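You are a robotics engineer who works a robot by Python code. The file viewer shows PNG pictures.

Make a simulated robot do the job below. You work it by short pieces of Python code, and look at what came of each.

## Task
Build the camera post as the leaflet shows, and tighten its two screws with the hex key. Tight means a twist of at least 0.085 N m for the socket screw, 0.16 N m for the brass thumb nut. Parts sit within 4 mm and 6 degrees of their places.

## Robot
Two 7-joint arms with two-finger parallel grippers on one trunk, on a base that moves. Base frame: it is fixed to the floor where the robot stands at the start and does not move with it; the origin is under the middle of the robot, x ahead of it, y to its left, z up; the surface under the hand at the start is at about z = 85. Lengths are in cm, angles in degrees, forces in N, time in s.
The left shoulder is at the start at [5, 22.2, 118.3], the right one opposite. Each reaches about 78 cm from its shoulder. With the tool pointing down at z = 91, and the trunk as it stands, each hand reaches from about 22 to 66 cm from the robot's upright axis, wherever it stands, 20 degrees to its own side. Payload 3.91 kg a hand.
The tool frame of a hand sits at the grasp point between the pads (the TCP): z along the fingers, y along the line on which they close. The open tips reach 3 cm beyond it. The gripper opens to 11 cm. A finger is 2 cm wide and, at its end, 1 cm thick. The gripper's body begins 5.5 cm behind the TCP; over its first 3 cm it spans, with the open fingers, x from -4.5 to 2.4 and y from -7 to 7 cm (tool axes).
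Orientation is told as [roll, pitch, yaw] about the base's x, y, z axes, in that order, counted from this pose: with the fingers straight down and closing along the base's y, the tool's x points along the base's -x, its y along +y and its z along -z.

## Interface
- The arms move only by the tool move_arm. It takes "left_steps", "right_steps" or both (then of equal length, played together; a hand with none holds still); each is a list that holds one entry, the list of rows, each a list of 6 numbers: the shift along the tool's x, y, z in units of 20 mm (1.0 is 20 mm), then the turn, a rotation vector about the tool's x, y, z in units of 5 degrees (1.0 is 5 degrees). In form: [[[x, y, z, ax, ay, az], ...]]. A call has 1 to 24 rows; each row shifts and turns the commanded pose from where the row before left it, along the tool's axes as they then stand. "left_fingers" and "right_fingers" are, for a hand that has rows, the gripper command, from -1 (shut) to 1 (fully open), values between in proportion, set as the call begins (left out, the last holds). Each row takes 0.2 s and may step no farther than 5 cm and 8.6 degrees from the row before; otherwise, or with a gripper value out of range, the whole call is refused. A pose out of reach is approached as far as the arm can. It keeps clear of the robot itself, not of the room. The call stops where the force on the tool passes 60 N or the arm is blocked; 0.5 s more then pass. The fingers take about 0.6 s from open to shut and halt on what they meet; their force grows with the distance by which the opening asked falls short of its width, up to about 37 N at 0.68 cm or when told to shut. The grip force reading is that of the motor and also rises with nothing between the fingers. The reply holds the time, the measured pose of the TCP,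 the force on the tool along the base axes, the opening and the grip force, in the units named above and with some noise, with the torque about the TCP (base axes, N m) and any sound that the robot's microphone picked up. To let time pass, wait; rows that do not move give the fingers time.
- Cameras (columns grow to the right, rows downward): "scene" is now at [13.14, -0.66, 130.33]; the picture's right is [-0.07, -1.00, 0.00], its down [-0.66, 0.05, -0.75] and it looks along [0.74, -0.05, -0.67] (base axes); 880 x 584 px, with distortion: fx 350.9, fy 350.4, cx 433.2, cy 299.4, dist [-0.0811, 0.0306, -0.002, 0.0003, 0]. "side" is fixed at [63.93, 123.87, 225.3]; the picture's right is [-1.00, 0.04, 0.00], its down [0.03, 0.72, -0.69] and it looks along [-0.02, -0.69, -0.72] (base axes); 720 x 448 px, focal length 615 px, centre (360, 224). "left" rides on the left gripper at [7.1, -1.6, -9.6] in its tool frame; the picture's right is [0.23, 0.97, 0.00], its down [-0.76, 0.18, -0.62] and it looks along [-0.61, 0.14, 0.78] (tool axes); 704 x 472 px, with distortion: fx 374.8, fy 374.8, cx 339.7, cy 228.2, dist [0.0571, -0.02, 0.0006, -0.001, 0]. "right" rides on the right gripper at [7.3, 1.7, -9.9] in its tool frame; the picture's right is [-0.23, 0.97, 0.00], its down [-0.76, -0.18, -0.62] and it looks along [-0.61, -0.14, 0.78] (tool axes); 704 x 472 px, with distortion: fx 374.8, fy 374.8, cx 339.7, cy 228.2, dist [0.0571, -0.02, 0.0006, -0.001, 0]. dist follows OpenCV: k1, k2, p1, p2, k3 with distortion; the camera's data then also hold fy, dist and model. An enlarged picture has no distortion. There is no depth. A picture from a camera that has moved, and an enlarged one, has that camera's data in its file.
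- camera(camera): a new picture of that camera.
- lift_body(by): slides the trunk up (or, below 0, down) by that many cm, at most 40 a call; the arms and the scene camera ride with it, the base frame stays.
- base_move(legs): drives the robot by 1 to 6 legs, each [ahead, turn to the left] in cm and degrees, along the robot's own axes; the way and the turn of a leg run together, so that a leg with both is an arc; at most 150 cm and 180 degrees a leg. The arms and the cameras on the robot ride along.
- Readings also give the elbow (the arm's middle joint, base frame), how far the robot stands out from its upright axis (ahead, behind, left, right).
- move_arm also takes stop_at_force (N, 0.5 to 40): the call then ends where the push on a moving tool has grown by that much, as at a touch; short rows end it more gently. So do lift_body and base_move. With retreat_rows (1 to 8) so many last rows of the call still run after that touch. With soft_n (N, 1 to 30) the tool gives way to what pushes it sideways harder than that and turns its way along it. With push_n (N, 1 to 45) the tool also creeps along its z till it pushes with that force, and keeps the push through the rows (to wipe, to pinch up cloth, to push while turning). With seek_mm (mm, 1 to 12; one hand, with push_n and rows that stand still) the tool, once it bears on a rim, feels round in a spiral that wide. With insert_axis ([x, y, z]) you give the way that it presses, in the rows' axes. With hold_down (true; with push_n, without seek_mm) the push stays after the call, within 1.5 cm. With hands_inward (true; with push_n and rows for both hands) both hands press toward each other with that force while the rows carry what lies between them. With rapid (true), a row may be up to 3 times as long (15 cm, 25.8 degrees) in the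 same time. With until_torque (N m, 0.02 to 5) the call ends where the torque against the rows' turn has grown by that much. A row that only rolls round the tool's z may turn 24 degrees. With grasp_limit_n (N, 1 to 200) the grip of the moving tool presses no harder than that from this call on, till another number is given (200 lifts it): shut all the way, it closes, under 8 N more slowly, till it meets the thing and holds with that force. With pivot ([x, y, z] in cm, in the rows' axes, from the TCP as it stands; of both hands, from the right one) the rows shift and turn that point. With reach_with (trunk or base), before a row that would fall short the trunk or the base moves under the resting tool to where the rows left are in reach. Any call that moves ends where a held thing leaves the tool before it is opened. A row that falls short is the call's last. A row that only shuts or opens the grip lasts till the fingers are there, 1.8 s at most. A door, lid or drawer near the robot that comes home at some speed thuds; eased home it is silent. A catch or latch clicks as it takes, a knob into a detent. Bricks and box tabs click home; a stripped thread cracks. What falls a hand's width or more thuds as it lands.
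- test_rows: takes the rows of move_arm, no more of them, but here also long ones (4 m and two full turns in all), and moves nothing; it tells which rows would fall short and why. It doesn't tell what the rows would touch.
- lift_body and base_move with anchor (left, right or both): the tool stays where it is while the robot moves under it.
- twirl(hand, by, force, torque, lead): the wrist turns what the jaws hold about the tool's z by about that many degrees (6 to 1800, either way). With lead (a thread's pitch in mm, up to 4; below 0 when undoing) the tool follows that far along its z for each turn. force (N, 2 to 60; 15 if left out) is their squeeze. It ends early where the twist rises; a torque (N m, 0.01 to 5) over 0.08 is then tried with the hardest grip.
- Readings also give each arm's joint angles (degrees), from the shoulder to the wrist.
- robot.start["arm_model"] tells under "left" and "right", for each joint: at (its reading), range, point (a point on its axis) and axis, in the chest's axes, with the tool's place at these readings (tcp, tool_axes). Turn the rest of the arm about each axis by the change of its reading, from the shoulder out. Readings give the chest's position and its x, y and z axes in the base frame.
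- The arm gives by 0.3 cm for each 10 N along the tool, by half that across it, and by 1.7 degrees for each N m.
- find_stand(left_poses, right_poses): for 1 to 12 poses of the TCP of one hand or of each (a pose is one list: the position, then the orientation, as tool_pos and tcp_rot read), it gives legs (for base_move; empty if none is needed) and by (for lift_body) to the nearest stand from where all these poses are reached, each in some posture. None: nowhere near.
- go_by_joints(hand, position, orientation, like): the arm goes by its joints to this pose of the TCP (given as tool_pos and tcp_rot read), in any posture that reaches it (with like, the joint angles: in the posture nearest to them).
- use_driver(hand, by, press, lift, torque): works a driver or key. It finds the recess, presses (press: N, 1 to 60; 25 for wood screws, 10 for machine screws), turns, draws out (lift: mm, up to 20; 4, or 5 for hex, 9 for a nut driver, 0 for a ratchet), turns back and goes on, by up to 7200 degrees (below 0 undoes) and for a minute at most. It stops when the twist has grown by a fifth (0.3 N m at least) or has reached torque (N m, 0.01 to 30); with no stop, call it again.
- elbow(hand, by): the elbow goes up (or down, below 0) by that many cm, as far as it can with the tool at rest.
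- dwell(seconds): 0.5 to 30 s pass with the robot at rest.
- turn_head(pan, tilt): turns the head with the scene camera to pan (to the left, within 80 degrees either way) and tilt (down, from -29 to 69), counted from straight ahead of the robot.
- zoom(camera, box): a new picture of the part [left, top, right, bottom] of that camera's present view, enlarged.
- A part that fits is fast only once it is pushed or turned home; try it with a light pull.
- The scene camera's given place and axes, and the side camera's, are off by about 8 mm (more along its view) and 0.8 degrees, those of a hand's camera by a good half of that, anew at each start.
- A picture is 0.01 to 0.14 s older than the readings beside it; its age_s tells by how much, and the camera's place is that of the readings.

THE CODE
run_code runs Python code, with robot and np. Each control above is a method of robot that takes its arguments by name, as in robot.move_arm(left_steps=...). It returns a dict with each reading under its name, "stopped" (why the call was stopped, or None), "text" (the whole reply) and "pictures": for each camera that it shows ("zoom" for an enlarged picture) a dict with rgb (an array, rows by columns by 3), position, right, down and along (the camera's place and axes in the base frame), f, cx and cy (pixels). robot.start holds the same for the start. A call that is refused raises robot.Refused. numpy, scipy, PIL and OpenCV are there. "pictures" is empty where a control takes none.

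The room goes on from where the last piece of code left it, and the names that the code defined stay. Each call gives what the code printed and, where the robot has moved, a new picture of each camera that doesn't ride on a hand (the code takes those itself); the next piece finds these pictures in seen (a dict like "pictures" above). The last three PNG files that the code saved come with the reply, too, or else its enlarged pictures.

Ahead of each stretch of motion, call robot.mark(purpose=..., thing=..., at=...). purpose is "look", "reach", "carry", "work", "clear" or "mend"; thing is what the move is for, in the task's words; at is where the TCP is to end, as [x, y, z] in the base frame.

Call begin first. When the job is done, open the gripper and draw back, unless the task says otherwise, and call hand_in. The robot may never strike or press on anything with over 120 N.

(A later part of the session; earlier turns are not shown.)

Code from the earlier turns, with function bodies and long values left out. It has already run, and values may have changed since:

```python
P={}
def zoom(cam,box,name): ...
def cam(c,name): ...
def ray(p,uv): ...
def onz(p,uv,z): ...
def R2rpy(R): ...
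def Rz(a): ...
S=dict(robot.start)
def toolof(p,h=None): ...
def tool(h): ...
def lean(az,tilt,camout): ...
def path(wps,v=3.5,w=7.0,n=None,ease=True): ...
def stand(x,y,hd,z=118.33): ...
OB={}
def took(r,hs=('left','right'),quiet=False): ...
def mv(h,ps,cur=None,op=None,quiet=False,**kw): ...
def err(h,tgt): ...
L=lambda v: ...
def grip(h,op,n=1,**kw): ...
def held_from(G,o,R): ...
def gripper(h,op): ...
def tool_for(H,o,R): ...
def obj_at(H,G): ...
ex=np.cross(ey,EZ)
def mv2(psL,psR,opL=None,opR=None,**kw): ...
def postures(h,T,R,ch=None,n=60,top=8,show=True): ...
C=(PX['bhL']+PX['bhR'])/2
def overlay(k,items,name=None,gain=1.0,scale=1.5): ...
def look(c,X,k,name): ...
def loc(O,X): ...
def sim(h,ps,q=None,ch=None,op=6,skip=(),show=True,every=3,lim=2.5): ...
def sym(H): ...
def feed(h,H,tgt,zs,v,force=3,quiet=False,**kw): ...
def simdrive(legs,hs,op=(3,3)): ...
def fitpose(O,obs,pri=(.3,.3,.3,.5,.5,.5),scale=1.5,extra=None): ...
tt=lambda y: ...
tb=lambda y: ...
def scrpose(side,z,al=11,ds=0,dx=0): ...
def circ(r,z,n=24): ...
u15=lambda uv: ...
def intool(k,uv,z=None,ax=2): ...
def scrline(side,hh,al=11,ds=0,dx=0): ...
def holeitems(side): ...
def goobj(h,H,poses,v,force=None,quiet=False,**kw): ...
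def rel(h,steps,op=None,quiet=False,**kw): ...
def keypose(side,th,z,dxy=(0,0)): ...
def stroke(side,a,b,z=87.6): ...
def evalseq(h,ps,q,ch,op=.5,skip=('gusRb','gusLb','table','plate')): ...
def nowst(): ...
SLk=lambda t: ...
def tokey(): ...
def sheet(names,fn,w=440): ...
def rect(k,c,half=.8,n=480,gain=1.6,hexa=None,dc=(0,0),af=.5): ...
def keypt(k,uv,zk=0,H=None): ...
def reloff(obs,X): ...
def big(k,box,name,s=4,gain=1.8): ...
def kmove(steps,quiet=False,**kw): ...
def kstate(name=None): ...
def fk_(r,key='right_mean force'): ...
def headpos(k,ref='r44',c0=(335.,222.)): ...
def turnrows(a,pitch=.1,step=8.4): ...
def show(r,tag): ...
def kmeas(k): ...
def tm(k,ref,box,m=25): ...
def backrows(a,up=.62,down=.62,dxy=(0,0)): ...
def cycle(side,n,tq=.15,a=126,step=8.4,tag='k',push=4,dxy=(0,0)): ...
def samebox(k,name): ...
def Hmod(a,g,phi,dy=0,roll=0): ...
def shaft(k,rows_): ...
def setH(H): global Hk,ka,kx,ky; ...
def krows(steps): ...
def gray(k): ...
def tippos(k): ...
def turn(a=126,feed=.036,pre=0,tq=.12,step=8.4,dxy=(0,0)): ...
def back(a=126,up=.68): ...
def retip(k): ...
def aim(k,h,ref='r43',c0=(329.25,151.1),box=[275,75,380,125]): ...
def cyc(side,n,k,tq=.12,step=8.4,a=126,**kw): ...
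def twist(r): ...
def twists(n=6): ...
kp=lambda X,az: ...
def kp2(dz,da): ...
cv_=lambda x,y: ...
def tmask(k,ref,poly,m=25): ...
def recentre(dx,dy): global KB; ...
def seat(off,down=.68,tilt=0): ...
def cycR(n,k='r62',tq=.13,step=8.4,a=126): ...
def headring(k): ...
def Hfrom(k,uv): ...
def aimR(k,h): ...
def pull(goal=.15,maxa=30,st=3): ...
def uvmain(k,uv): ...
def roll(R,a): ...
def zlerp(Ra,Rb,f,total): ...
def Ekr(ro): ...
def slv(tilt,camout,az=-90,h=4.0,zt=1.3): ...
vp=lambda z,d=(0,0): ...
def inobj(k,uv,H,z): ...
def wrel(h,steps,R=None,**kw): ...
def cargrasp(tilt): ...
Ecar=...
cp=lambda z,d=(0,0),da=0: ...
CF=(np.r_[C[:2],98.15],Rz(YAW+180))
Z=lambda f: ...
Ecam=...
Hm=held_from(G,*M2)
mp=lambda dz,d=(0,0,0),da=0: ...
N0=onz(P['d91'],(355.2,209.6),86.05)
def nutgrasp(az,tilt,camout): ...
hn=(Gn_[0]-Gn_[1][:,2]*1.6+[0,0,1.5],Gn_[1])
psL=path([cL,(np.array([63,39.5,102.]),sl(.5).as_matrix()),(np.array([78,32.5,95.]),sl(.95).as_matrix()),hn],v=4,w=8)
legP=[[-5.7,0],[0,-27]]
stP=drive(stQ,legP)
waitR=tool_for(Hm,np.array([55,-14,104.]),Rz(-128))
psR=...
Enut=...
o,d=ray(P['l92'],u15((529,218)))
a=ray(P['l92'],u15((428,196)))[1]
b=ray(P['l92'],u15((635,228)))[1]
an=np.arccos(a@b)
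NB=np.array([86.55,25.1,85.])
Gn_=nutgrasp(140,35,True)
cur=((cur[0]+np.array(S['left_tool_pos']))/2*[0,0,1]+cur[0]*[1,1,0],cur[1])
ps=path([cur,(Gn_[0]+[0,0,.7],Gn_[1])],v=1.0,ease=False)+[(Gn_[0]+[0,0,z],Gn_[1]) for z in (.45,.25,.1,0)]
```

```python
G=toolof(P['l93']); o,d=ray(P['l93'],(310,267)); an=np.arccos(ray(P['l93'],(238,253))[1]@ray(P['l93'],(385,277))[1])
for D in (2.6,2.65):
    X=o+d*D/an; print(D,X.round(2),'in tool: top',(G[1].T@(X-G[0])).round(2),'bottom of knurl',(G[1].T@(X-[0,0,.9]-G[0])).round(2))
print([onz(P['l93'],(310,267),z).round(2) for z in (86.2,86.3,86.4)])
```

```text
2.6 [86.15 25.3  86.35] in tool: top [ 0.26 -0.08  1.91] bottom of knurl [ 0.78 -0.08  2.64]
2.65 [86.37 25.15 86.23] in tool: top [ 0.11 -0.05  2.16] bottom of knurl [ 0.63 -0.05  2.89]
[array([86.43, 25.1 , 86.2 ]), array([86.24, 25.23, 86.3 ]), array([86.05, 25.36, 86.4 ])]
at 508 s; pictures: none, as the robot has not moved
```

```python
r=grip('left',0,3)
zoom('left',[200,60,500,270],'l94'); G=toolof(P['l94']); GnRead=G
o,d=ray(P['l94'],(310,267)); Hn=held_from(G,np.r_[onz(P['l94'],(312,268),86.25)[:2],85.],np.eye(3))
waitL=(np.array([47.5,30,99.]),lean(125,35,True))
ps=path([G,(G[0]+[-.3,.3,2],G[1]),(np.array([77,33,95.]),G[1]),(np.array([62,35,97.]),lean(132,35,True)),waitL],v=4,w=7)
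qL=sim('left',ps,op=2.6,every=4,lim=5)
if 2.2<r['left_opening']<2.8:
    robot.mark(purpose='carry',thing='brass thumb nut',at=L(waitL[0]))
    r=mv('left',ps,G); zoom('left',[200,60,500,270],'l95')
    simdrive(legP,{'right':(tool('right'),S['right_joint angles']),'left':(tool('left'),S['left_joint angles'])},op=(5.1,2.6))
```

```text
left pos [85.62, 26.1, 88.09] F [-0.3, 0.0, 0.1] M [-0.02, -0.01, 0.03] open 2.51 grip 15.7 q [67.0, 24.6, -77.2, 30.4, 104.1, -46.8, -49.1] elb [49.62, 34.0, 112.43]
t 509.8 stopped None chest [18.84, 0.93, 122.7] {'left_mean force': [-0.04, 0.23, 0.04], 'right_mean force': [0.03, -0.23, -0.84], "left joints allow a turn about the tool's z of": [120.0, -220.0], 'stops so far': 1}
0 [85.2 26.3 90. ] [ 68.  29. -79.  38. 102. -47. -44.] elb [ 49.  36. 113.] err 0.00
4 [73.9 33.7 95.6] [ 68.  62. -81.  81. 100. -47. -32.] elb [ 38.  49. 117.] err 0.00
8 [58.6 34.7 97.5] [ 63.  89. -82. 114. 103. -42. -36.] elb [ 26.  53. 122.] err 0.00
12 [47.5 30.  99. ] [ 60. 106. -86. 138.  97. -36. -33.] elb [ 18.  52. 126.] err 0.00
close: {('fing', 'table'): (2.0, 0)} joint margin (6, 4, 12)
left pos [47.56, 30.0, 99.01] F [-0.3, 0.1, -1.5] M [0.0, -0.01, -0.01] open 2.51 grip 16.0 q [58.9, 106.4, -84.3, 138.2, 96.5, -35.9, -32.7] elb [18.2, 52.51, 126.22]
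t 512.9 stopped None chest [18.88, 0.95, 122.44] {"left joints allow a turn about the tool's z of": [140.0, -200.0], 'stops so far': 1}
end [ 13.18    0.942 -26.92 ] {}
at 513 s; pictures: scene, side, l94.png, l95.png
```

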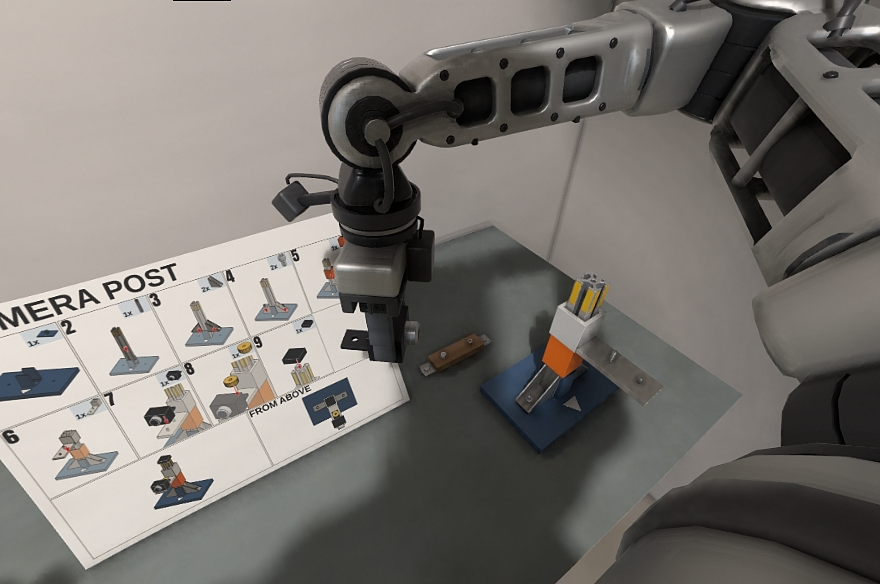

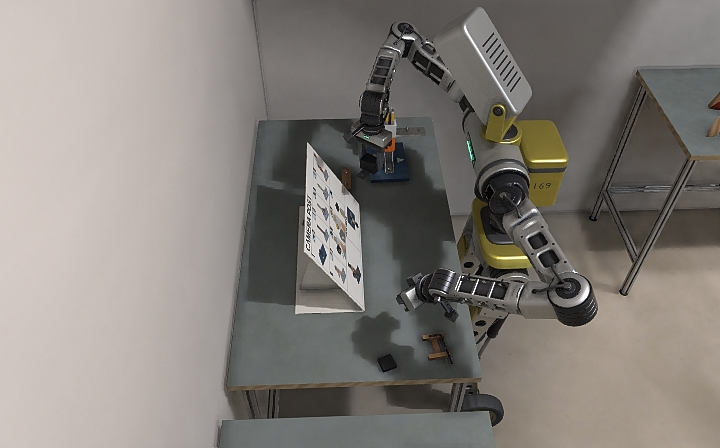

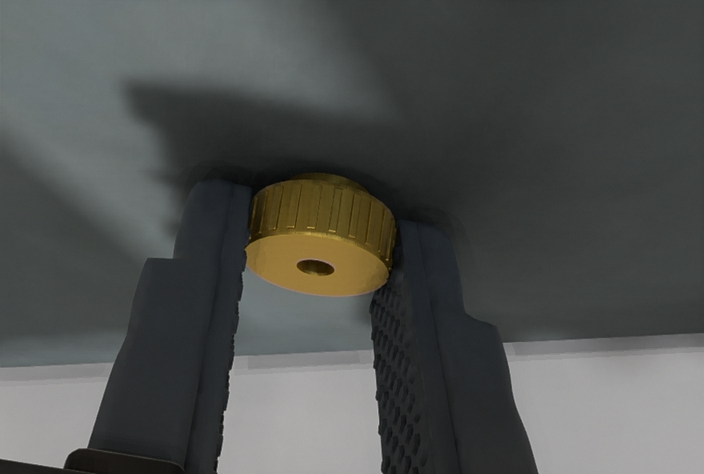

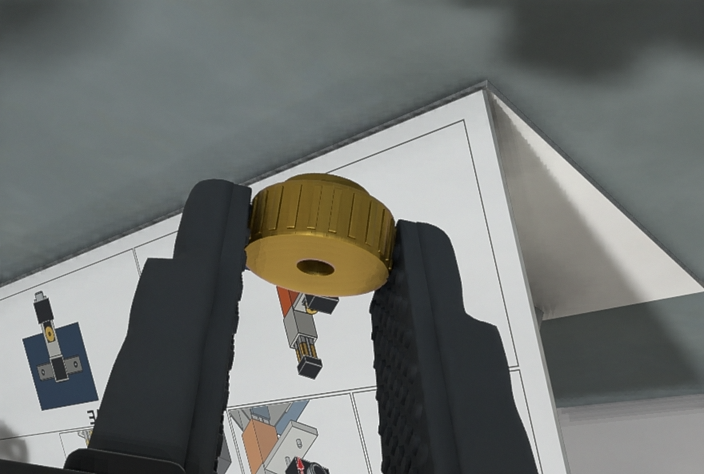

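```python
look('side',np.array([53.4,41.1,85.6]),16,'d96')
chP=stand(*stP,122.6)
for hd in (-20,-27):
  ch=stand(13.1,.95,hd,122.6)
  for az,tilt in ((92,20),(92,30),(92,40),(182,25)):
    for co in (True,False):
        R=lean(az,tilt,co); T=np.r_[C[:2],109.5]-R[:,2]*2.3
        k=postures('left',T,R,ch=ch,n=14,show=False); print(hd,az,tilt,co,[(round(m),q.round(0).tolist()) for m,q in k[:1]])
```

```text
-20 92 20 True []
-20 92 20 False []
-20 92 30 True [(8, [89.0, -15.0, -77.0, 62.0, 78.0, -72.0, 9.0])]
-20 92 30 False [(8, [90.0, -15.0, -79.0, 62.0, -100.0, 70.0, 9.0])]
-20 92 40 True [(9, [71.0, -14.0, -59.0, 74.0, 54.0, -76.0, 6.0])]
-20 92 40 False [(15, [104.0, -8.0, -101.0, 74.0, -83.0, 42.0, 16.0])]
-20 182 25 True []
-20 182 25 False []
-27 92 20 True [(9, [88.0, -14.0, -71.0, 58.0, 75.0, -86.0, 9.0])]
-27 92 20 False [(10, [91.0, -13.0, -75.0, 58.0, -101.0, 83.0, 9.0])]
-27 92 30 True [(17, [85.0, -6.0, -73.0, 72.0, 73.0, -76.0, 14.0])]
-27 92 30 False [(19, [102.0, -4.0, -96.0, 72.0, -84.0, 58.0, 16.0])]
-27 92 40 True [(25, [86.0, 2.0, -79.0, 82.0, 71.0, -62.0, 21.0])]
-27 92 40 False [(22, [111.0, -1.0, -110.0, 82.0, -80.0, 36.0, 24.0])]
-27 182 25 True []
-27 182 25 False []
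at 513 s; pictures: d96.png
```

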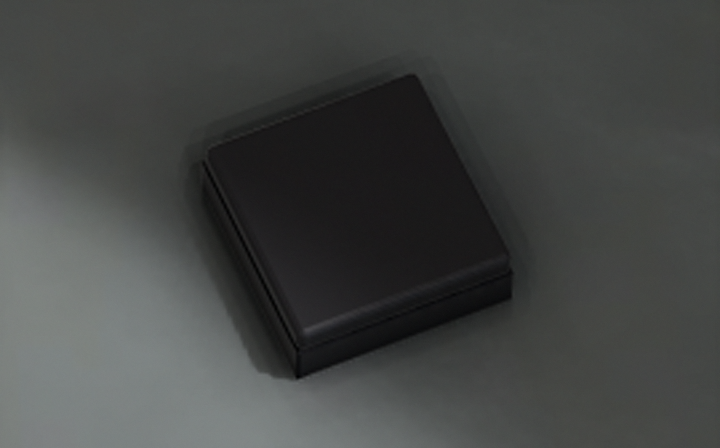

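```python
robot.mark(purpose='carry',thing='camera',at=L(mp(0)[0]))
r=took(robot.base_move(legs=legP)); print(nowst())
look('scene',np.r_[C[:2],100]-ex*5,5,'s97'); look('side',np.r_[C[:2],100]-ex*5,12,'d97')
overlay('s97',[(CF,Ecar,(255,0,0))],gain=1.2); overlay('d97',[(CF,Ecar,(255,0,0))],gain=1.2)
zoom('right',[150,0,560,280],'r97'); overlay('r97',[(obj_at(Hm,toolof(P['r97'])),Ecam,(255,0,0)),(CF,Ecar,(0,255,0))],gain=1.6)
```

```text
left pos [51.93, 13.57, 99.07] F [0.1, -0.3, -0.3] M [0.01, 0.02, 0.01] open 2.51 grip 16.3 q [58.9, 106.3, -84.2, 138.1, 96.5, -35.9, -32.8] elb [36.27, 46.69, 125.86]
right pos [38.46, -28.94, 108.34] F [-0.4, -0.9, -0.9] M [0.02, 0.0, -0.01] open 5.11 grip 35.0 q [112.9, 44.9, -105.9, 121.2, -76.3, 82.1, 21.3] elb [17.02, -47.95, 130.83]
t 515.3 stopped None chest [13.13, 1.01, 122.52] {'stops so far': 1}
[ 13.13    1.01  -27.149]
at 515 s; pictures: scene, side, s97_o.png, d97_o.png, r97_o.png
```

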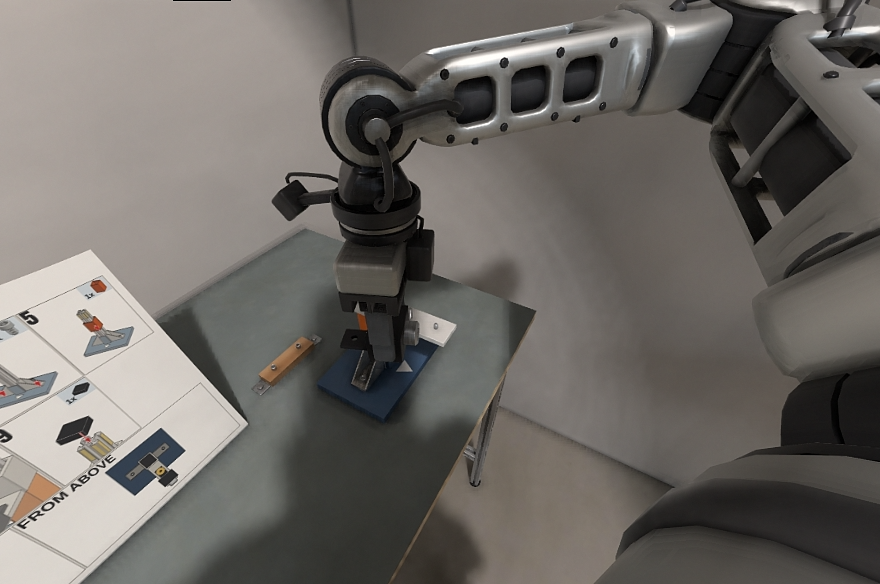

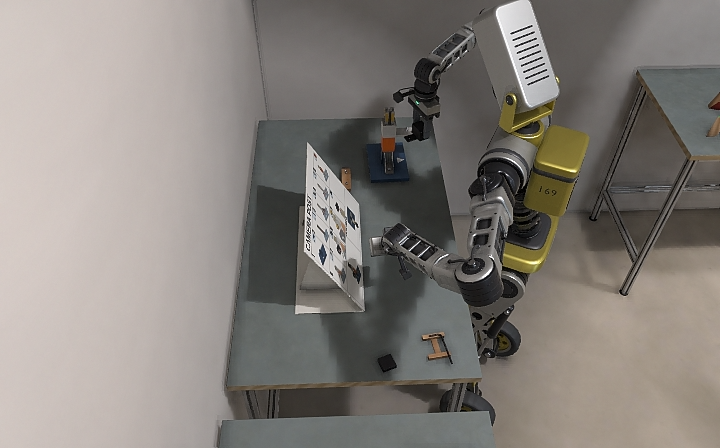

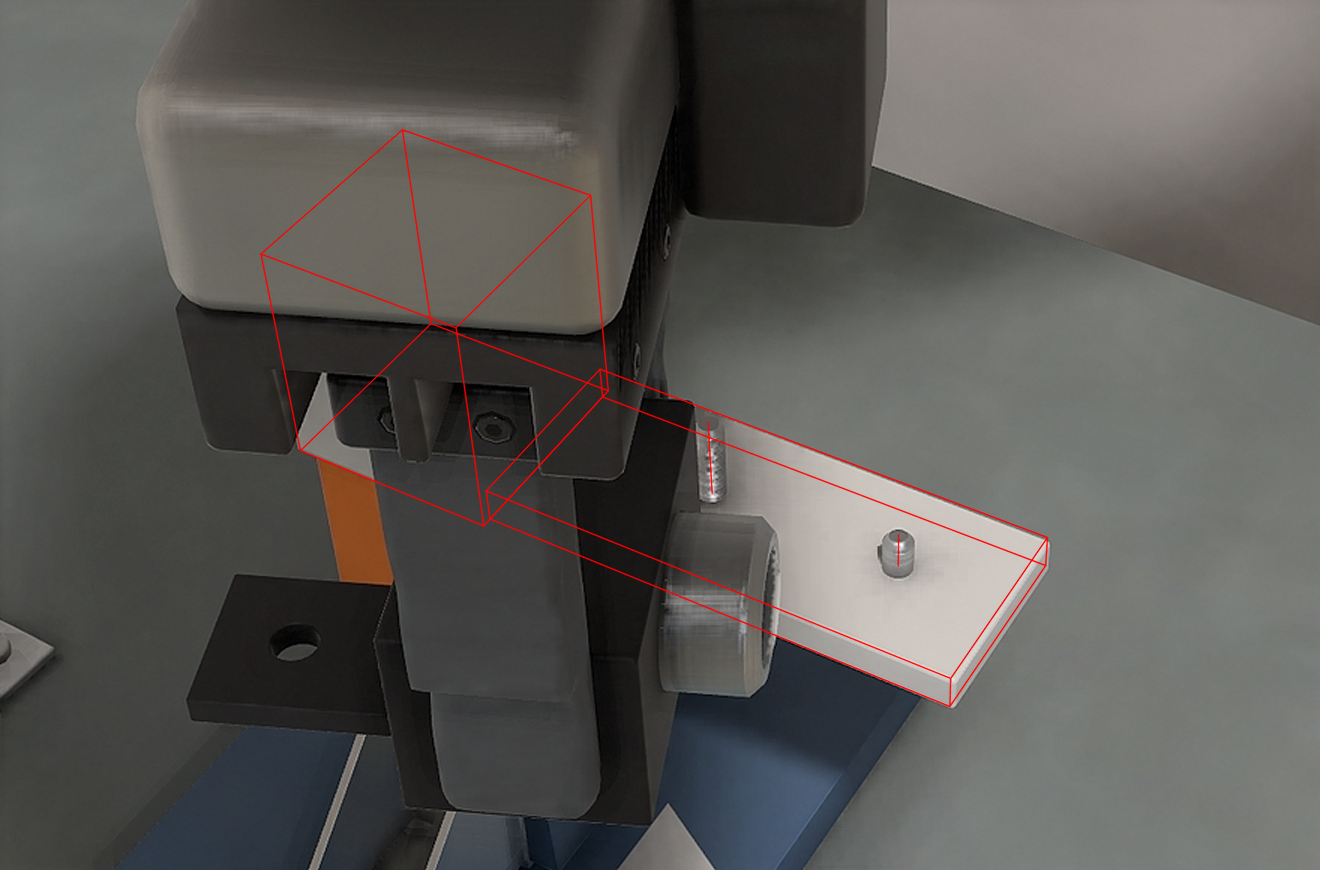

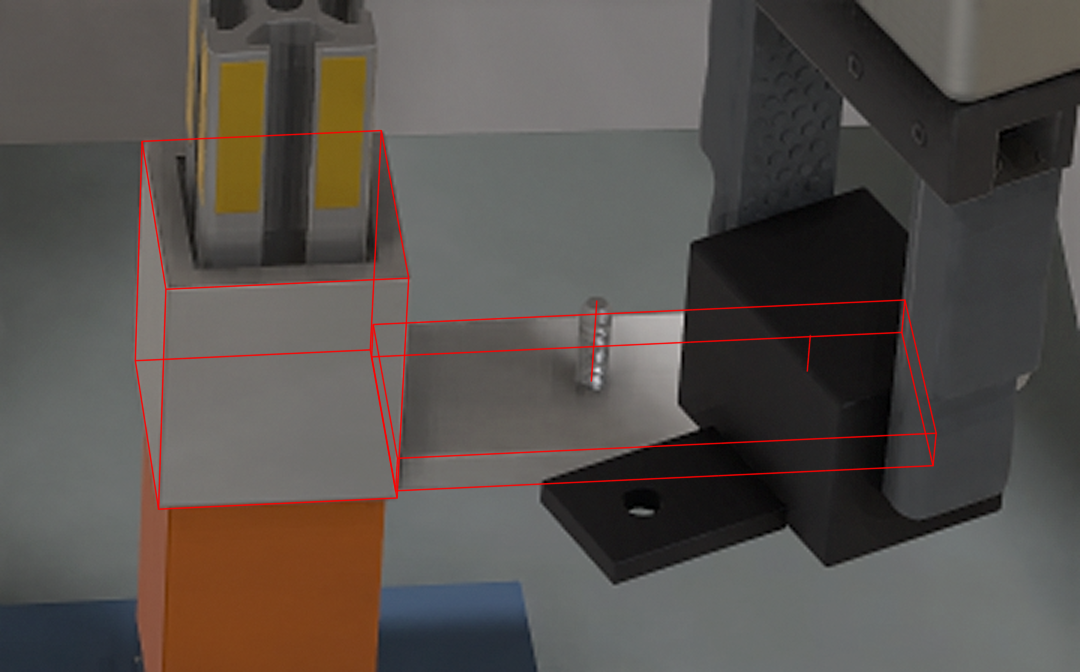

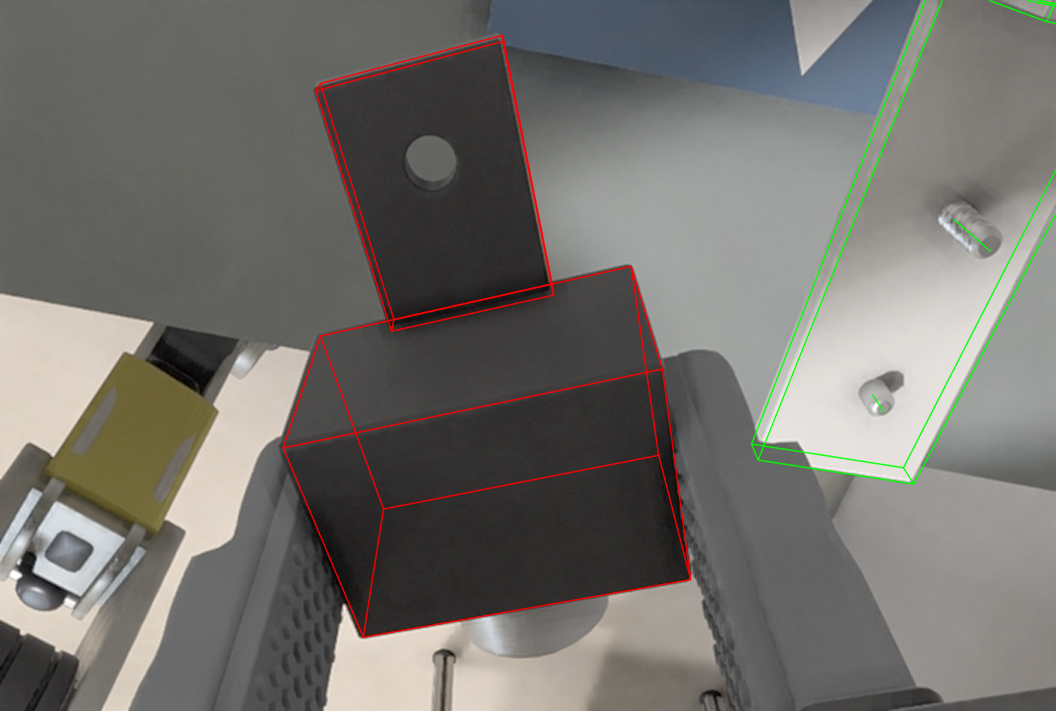

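```python
cL=tool('left'); cR=tool('right'); On=obj_at(Hn,cL); azn=np.degrees(np.arctan2(On[1][1,0],On[1][0,0])); print(On[0],azn,np.degrees(On[1][:2,2]))
NS_=np.array([44.5,-13.,85.]); setL=tool_for(Hn,NS_,Rz(azn-5)); hovL=(setL[0]+[0,0,.9],setL[1])
psL=path([cL,(np.array([46.5,-7,93.]),setL[1]),hovL],v=3.5,w=7)
psR=path([cR,mp(3.8,(-.3,3,0),6),mp(2.25)],v=2,w=5,n=len(psL)); print(len(psL),len(psR))
sim('left',psL+[setL],op=2.6,every=3,lim=5); sim('right',psR,op=5.1,every=3,skip=('camp','table'),lim=4)
robot.mark(purpose='carry',thing='camera (right hand), brass thumb nut (left hand)',at=L(mp(0)[0]))
r=mv2(psL,psR); print(err('left',hovL),err('right',psR[-1]))
zoom('right',[260,10,420,120],'r98'); look('side',np.r_[C[:2],100.5]-ex*7.5,16,'d98'); look('scene',np.r_[C[:2],100.5]-ex*7.5,8,'s98')
print(loc(CF,obj_at(Hm,toolof(P['r98']))[0]))
```

```text
[52.044 12.245 95.946] -41.74015499398464 [-0.31 -0.43]
10 10
0 [51.5 11.7 99. ] [ 58. 103. -83. 139.  90. -36. -25.] elb [ 38.  46. 125.] err 0.00
3 [49.3  1.9 96.9] [ 57.  78. -83. 140.  62. -45.   9.] elb [ 47.  41. 118.] err 0.00
6 [46.6 -6.6 93.2] [ 54.  56. -85. 133.  46. -53.  23.] elb [ 52.  32. 112.] err 0.00
9 [ 44.4 -11.7  89. ] [ 49.  42. -87. 124.  36. -55.  28.] elb [ 52.  27. 107.] err 0.00
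10 [ 44.4 -11.7  88.1] [ 48.  42. -87. 123.  35. -53.  28.] elb [ 52.  27. 107.] err 0.00
close: {('fing', 'table'): (0.09, 10)} joint margin (3, 4, 1)
0 [ 38.3 -29.5 108.3] [ 113.   46. -106.  121.  -76.   82.   21.] elb [ 17. -48. 131.] err 0.00
3 [ 37.5 -32.5 107.8] [ 113.   51. -108.  121.  -78.   83.   25.] elb [ 14. -49. 130.] err 0.00
6 [ 37.4 -35.6 106.8] [ 113.   55. -110.  118.  -79.   83.   27.] elb [ 12. -50. 129.] err 0.00
9 [ 37.7 -37.8 105.5] [ 111.   56. -112.  116.  -81.   82.   27.] elb [ 12. -50. 128.] err 0.00
close: {('held', 'car'): (2.4, 9), ('held', 'post'): (3.06, 9), ('held', 'stud'): (0.43, 9), ('held', 'shelf'): (2.24, 9), ('fing', 'stud'): (3.96, 7), ('fing', 'shelf'): (3.66, 9)} joint margin (23, 4, 0)
left pos [44.46, -11.55, 88.96] F [0.6, 0.1, -0.2] M [0.01, -0.02, -0.01] open 2.51 grip 16.5 q [49.0, 42.5, -86.6, 124.6, 35.9, -54.7, 27.7] elb [52.07, 27.08, 107.23]
right pos [37.7, -37.76, 105.44] F [1.1, 0.2, -1.0] M [0.0, -0.02, -0.04] open 5.11 grip 34.9 q [110.2, 56.8, -110.2, 115.9, -81.6, 82.2, 27.7] elb [11.67, -50.0, 127.54]
t 518.3 stopped None chest [13.12, 0.88, 122.37] {"left joints allow a turn about the tool's z of": [270.0, -200.0], "right joints allow a turn about the tool's z of": [140.0, -200.0], 'stops so far': 1}
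(array([ 0.05, -0.01, -0.14]), array([-0.05, -0.03, -0.02])) (array([-0.08,  0.05, -0.05]), array([ 0.19, -0.15, -0.02]))
[10.065 -0.064  2.95 ]
at 518 s; pictures: scene, side, r98.png, d98.png, s98.png
```

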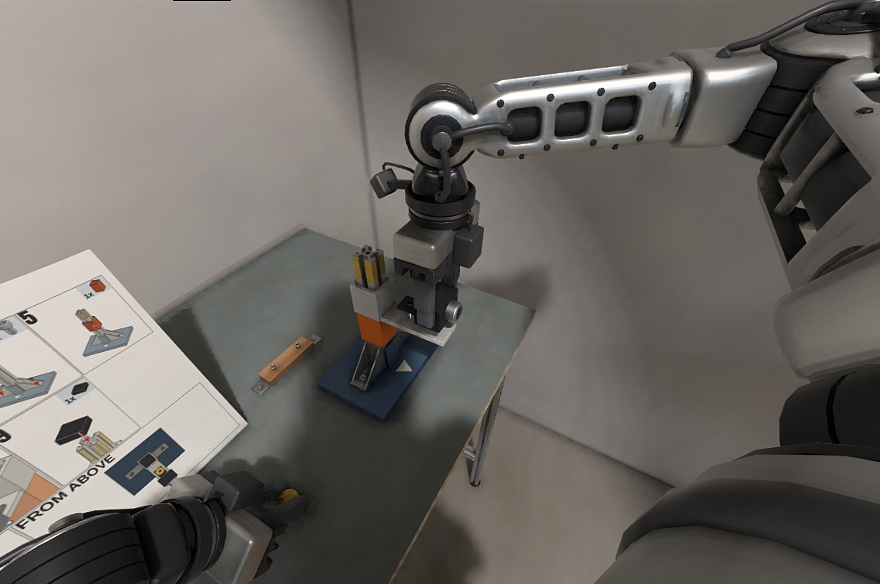

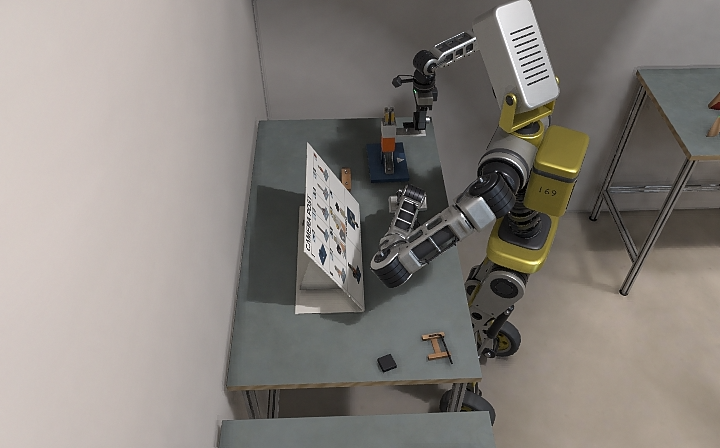

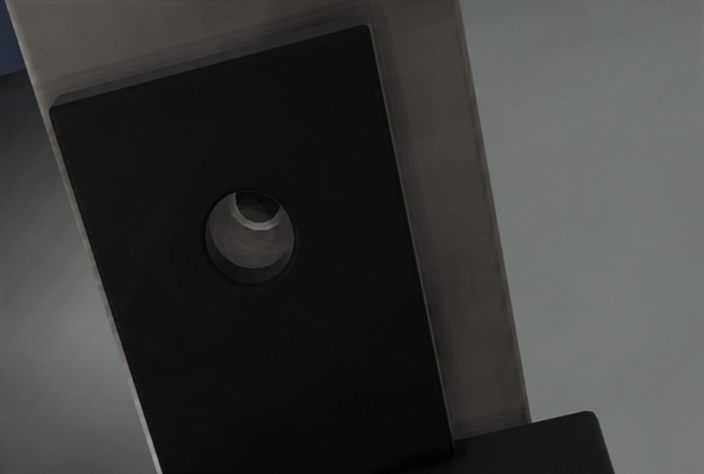

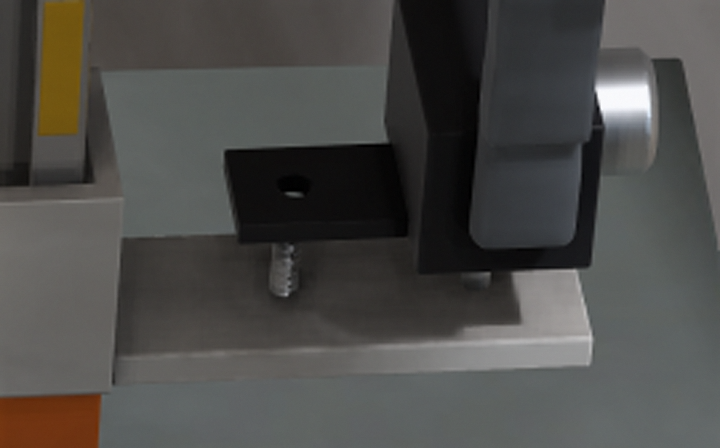

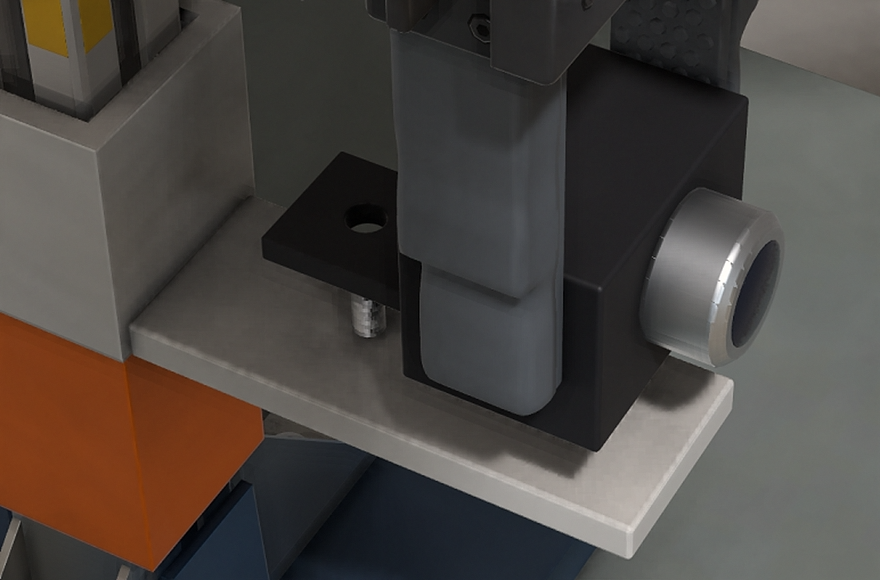

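```python
h=inobj('r98',(249.5,228),Hm,0); print('hole',h.round(3),inobj('r98',(251,240),Hm,.45).round(3))
for z in (-.3,-.4): print('stud',inobj('r98',(257.5,203),Hm,z).round(3))
e1=[inobj('r98',uv,Hm,-2.2) for uv in [(456,0),(528,420)]]; e2=[inobj('r98',uv,Hm,-2.2) for uv in [(5,0),(50,130)]]; t1=[inobj('r98',uv,Hm,.45) for uv in [(371,35),(454,455)]]
for n,e in (('shelf R',e1),('shelf L',e2),('tab R',t1)): print(n,np.round(e,2).tolist(),np.degrees(np.arctan2(e[1][1]-e[0][1],e[1][0]-e[0][0])).round(2))
x,res=reloff([('d98',(294,186),(284.5,289)),('s98',(366,217),(369,328))],CF[0]+CF[1]@[6,0,2]); print('hole top - stud foot',(CF[1].T@x).round(3),res)
```

```text
hole [-3.997 -0.059  0.   ] [-4.013 -0.018  0.45 ]
stud [-4.104  0.026 -0.3  ]
stud [-4.081  0.014 -0.4  ]
shelf R [[-4.92, 2.01, -2.2], [-0.96, 2.01, -2.2]] 0.05
shelf L [[-5.84, -1.95, -2.2], [-4.73, -1.92, -2.2]] 1.67
tab R [[-5.25, 1.28, 0.45], [-1.83, 1.27, 0.45]] -0.2
hole top - stud foot [0.052 0.025 2.636] [-0.142 -0.382 -0.01   0.345]
at 518 s; pictures: none, as the robot has not moved
```

```python
d=CF[1]@np.array([-.07,.025,0])
r=wrel('right',[[d[0],d[1],-.2]]+[[0,0,-.12]]*4+[[0,0,-.25]]*2+[[0,0,-.12]]*11,stop_at_force=3.5)
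zoom('right',[260,10,420,120],'r99'); look('side',np.r_[C[:2],100.5]-ex*7.5,16,'d99'); look('scene',np.r_[C[:2],100.5]-ex*7.5,8,'s99')
print(loc(CF,obj_at(Hm,toolof(P['r99']))[0]))
```

```text
right pos [37.7, -37.86, 103.25] F [-0.1, 0.3, 1.0] M [-0.01, -0.05, 0.0] open 5.11 grip 34.6 q [108.4, 56.4, -112.7, 115.9, -84.1, 78.7, 28.0] elb [12.48, -50.2, 127.28]
t 522.6 stopped stopped in row 18 (right hand): the force on the tool changed by as much as was asked; the commanded pose now lies on the row's line, as far along as the tool got chest [13.24, 0.97, 122.58] {"right joints allow a turn about the tool's z of": [140.0, -200.0], 'stops so far': 1, 'stopped in row 18 (right hand)': "the force on the tool changed by as much as was asked; the commanded pose now lies on the row's line, as far along as the tool got"}
[10.034  0.189  0.767]
at 523 s; pictures: scene, side, r99.png, d99.png, s99.png
```

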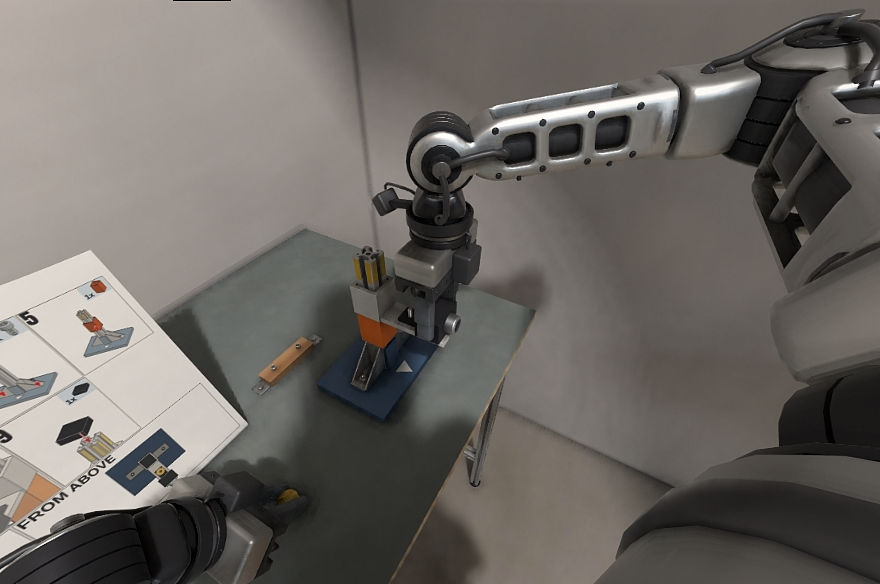

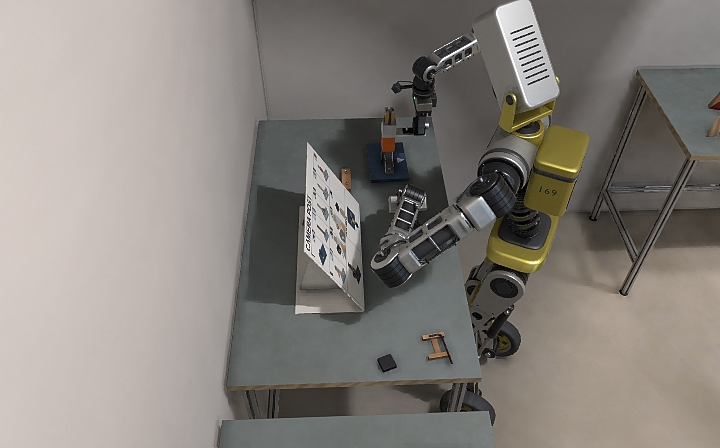

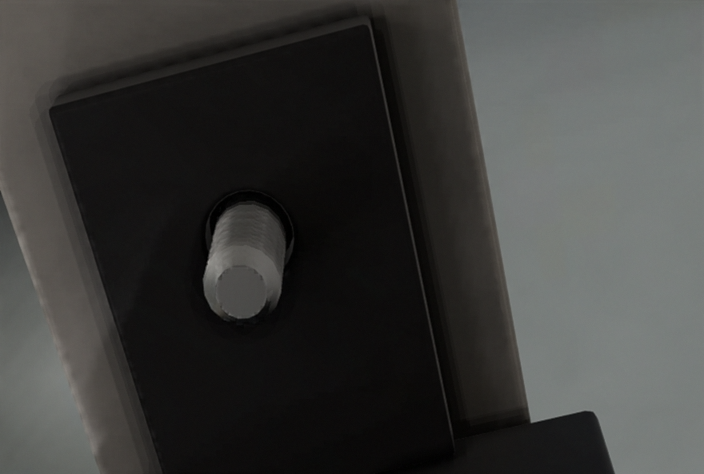

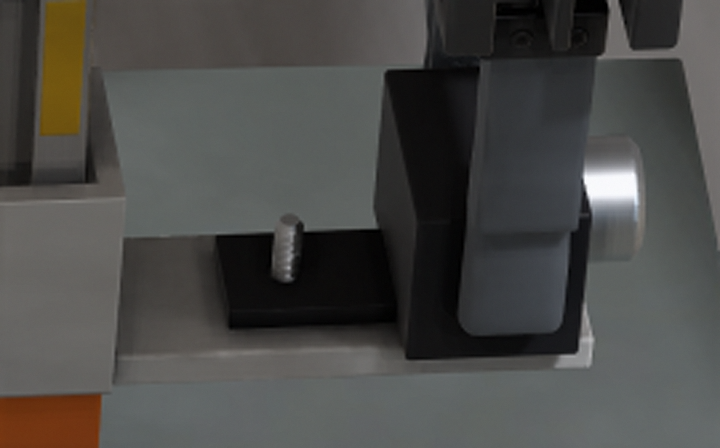

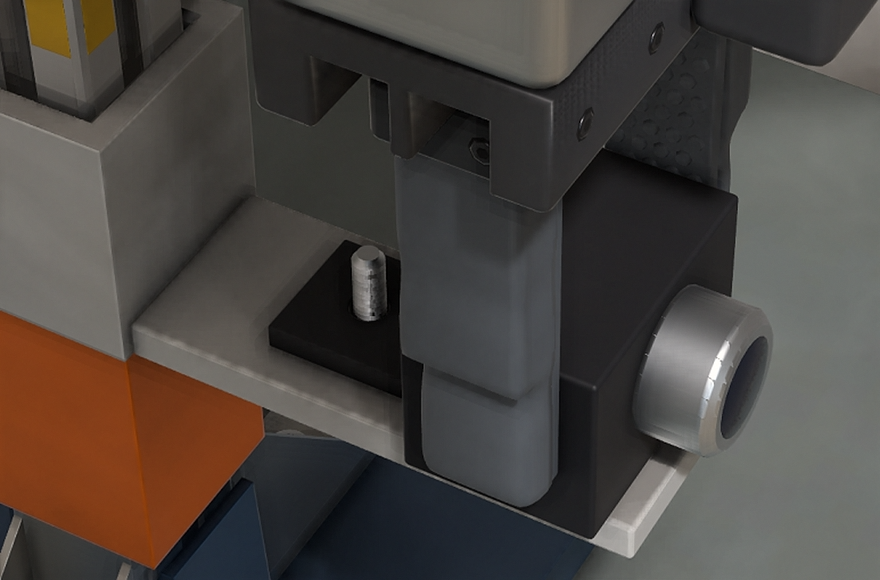

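```python
import inspect
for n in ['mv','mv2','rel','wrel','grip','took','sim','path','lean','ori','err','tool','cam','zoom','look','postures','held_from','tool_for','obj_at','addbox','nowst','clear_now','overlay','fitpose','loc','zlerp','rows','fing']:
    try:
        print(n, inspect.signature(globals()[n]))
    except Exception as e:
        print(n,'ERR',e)
for h in ['left','right']:
    T,R=tool(h); print(h,np.round(T,2),np.round(R2rpy(R),1))
print(list(OB.keys()))
print(np.round(setL[0],2), np.round(hovL[0],2))
print(Hn)
```

```text
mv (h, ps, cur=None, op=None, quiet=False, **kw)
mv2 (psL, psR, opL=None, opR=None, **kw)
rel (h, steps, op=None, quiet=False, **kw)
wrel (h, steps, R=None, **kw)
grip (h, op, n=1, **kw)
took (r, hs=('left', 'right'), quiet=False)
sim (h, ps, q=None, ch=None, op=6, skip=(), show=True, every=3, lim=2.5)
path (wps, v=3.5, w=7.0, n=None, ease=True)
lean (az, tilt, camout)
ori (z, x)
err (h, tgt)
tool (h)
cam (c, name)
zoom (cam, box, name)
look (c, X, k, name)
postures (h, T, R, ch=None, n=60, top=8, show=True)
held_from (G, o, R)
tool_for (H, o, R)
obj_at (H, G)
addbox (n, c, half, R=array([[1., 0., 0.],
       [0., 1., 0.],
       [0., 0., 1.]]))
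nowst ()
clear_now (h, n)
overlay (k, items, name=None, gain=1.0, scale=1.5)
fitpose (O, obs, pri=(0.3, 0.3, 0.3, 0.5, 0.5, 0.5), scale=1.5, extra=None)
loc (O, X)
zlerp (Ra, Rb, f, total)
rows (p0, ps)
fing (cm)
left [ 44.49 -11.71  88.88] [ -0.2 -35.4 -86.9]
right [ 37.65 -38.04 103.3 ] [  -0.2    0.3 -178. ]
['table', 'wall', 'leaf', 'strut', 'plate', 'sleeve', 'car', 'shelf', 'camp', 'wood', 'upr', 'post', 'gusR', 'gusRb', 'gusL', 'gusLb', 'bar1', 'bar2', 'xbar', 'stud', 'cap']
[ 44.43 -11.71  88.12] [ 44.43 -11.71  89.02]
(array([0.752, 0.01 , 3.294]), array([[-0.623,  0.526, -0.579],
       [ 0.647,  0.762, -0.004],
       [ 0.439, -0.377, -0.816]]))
at 523 s; pictures: none, as the robot has not moved
```

```python
cam('left','e1'); cam('right','e2'); cam('scene','e3')
```

```text
at 523 s; pictures: e1.png, e2.png, e3.png
```

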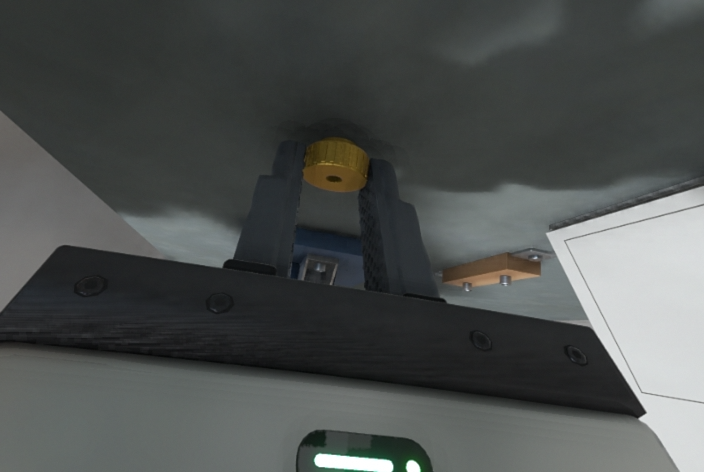

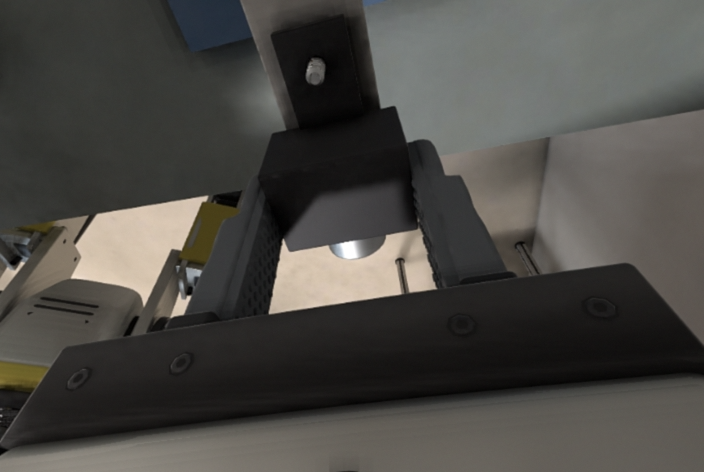

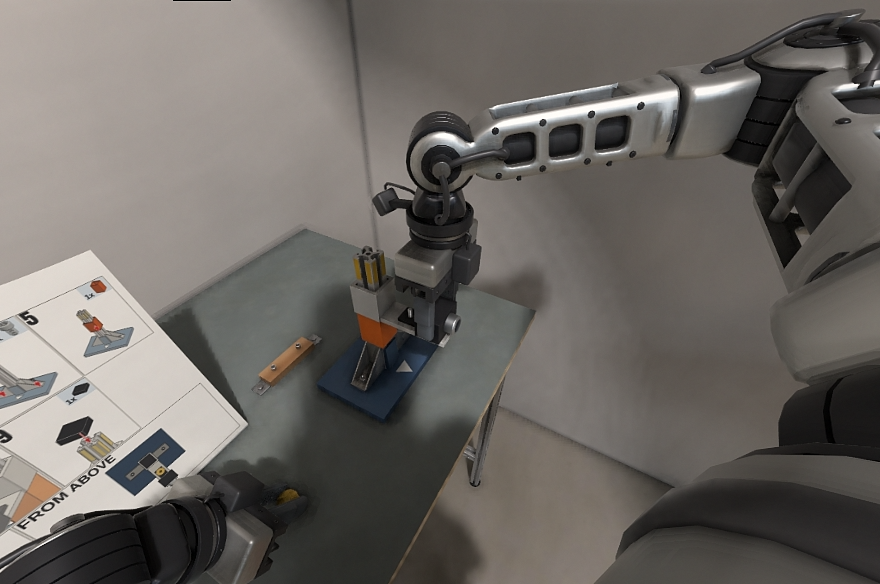

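```python
G=tool('left'); o,Rn=obj_at(Hn,G); print(o.round(2), np.round(R2rpy(Rn),1), Rn[:,2].round(3))
print(type(Enut), len(Enut) if hasattr(Enut,'__len__') else '')
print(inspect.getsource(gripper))
overlay('e1',[((o,Rn),Enut,(255,0,0))],gain=1.5)
print(OB['camp'],OB['cap'],OB['stud'])
```

```text
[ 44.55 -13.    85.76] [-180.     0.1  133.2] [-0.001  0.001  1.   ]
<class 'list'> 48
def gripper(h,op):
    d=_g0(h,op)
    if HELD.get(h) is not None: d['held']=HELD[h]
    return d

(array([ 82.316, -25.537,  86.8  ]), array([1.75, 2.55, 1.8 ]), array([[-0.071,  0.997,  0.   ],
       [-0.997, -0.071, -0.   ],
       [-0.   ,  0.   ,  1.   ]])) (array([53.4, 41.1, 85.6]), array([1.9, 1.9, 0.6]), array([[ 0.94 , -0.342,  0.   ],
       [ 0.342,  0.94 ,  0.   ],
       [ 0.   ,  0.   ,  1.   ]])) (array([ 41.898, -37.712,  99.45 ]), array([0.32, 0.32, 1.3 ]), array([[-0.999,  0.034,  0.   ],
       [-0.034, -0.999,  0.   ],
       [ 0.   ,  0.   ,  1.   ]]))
at 523 s; pictures: e1_o.png
```

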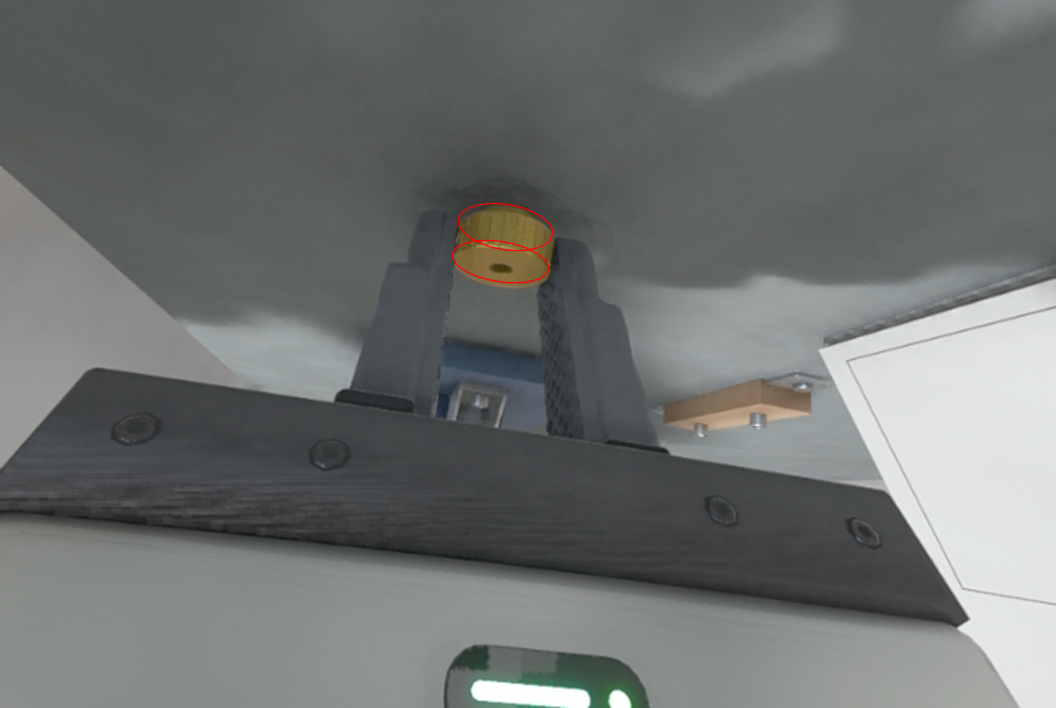

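```python
robot.mark(purpose='carry',thing='brass thumb nut',at=L(setL[0]))
r=wrel('left',[[0,0,-.3],[0,0,-.2],[0,0,-.15],[0,0,-.12],[0,0,-.1],[0,0,-.1]],R=G[1],stop_at_force=3)
print(r['stopped'])
cam('left','e4'); G=toolof(P['e4'],'left'); o,Rn=obj_at(Hn,G); print(o.round(2))
overlay('e4',[((o,Rn),Enut,(255,0,0))],gain=1.5)
```

```text
left pos [44.41, -11.58, 88.18] F [-0.3, -0.7, 0.2] M [0.02, 0.0, -0.01] open 2.51 grip 16.3 q [48.0, 42.3, -86.9, 123.4, 34.8, -53.6, 27.4] elb [51.73, 27.0, 106.78]
t 524.6 stopped stopped in row 6 (left hand): the force on the tool changed by as much as was asked; the commanded pose now lies on the row's line, as far along as the tool got chest [13.24, 0.97, 122.58] {"left joints allow a turn about the tool's z of": [270.0, -200.0], 'stops so far': 1, 'stopped in row 6 (left hand)': "the force on the tool changed by as much as was asked; the commanded pose now lies on the row's line, as far along as the tool got"}
stopped in row 6 (left hand): the force on the tool changed by as much as was asked; the commanded pose now lies on the row's line, as far along as the tool got
[ 44.49 -12.92  84.94]
at 525 s; pictures: scene, side, e4_o.png
```

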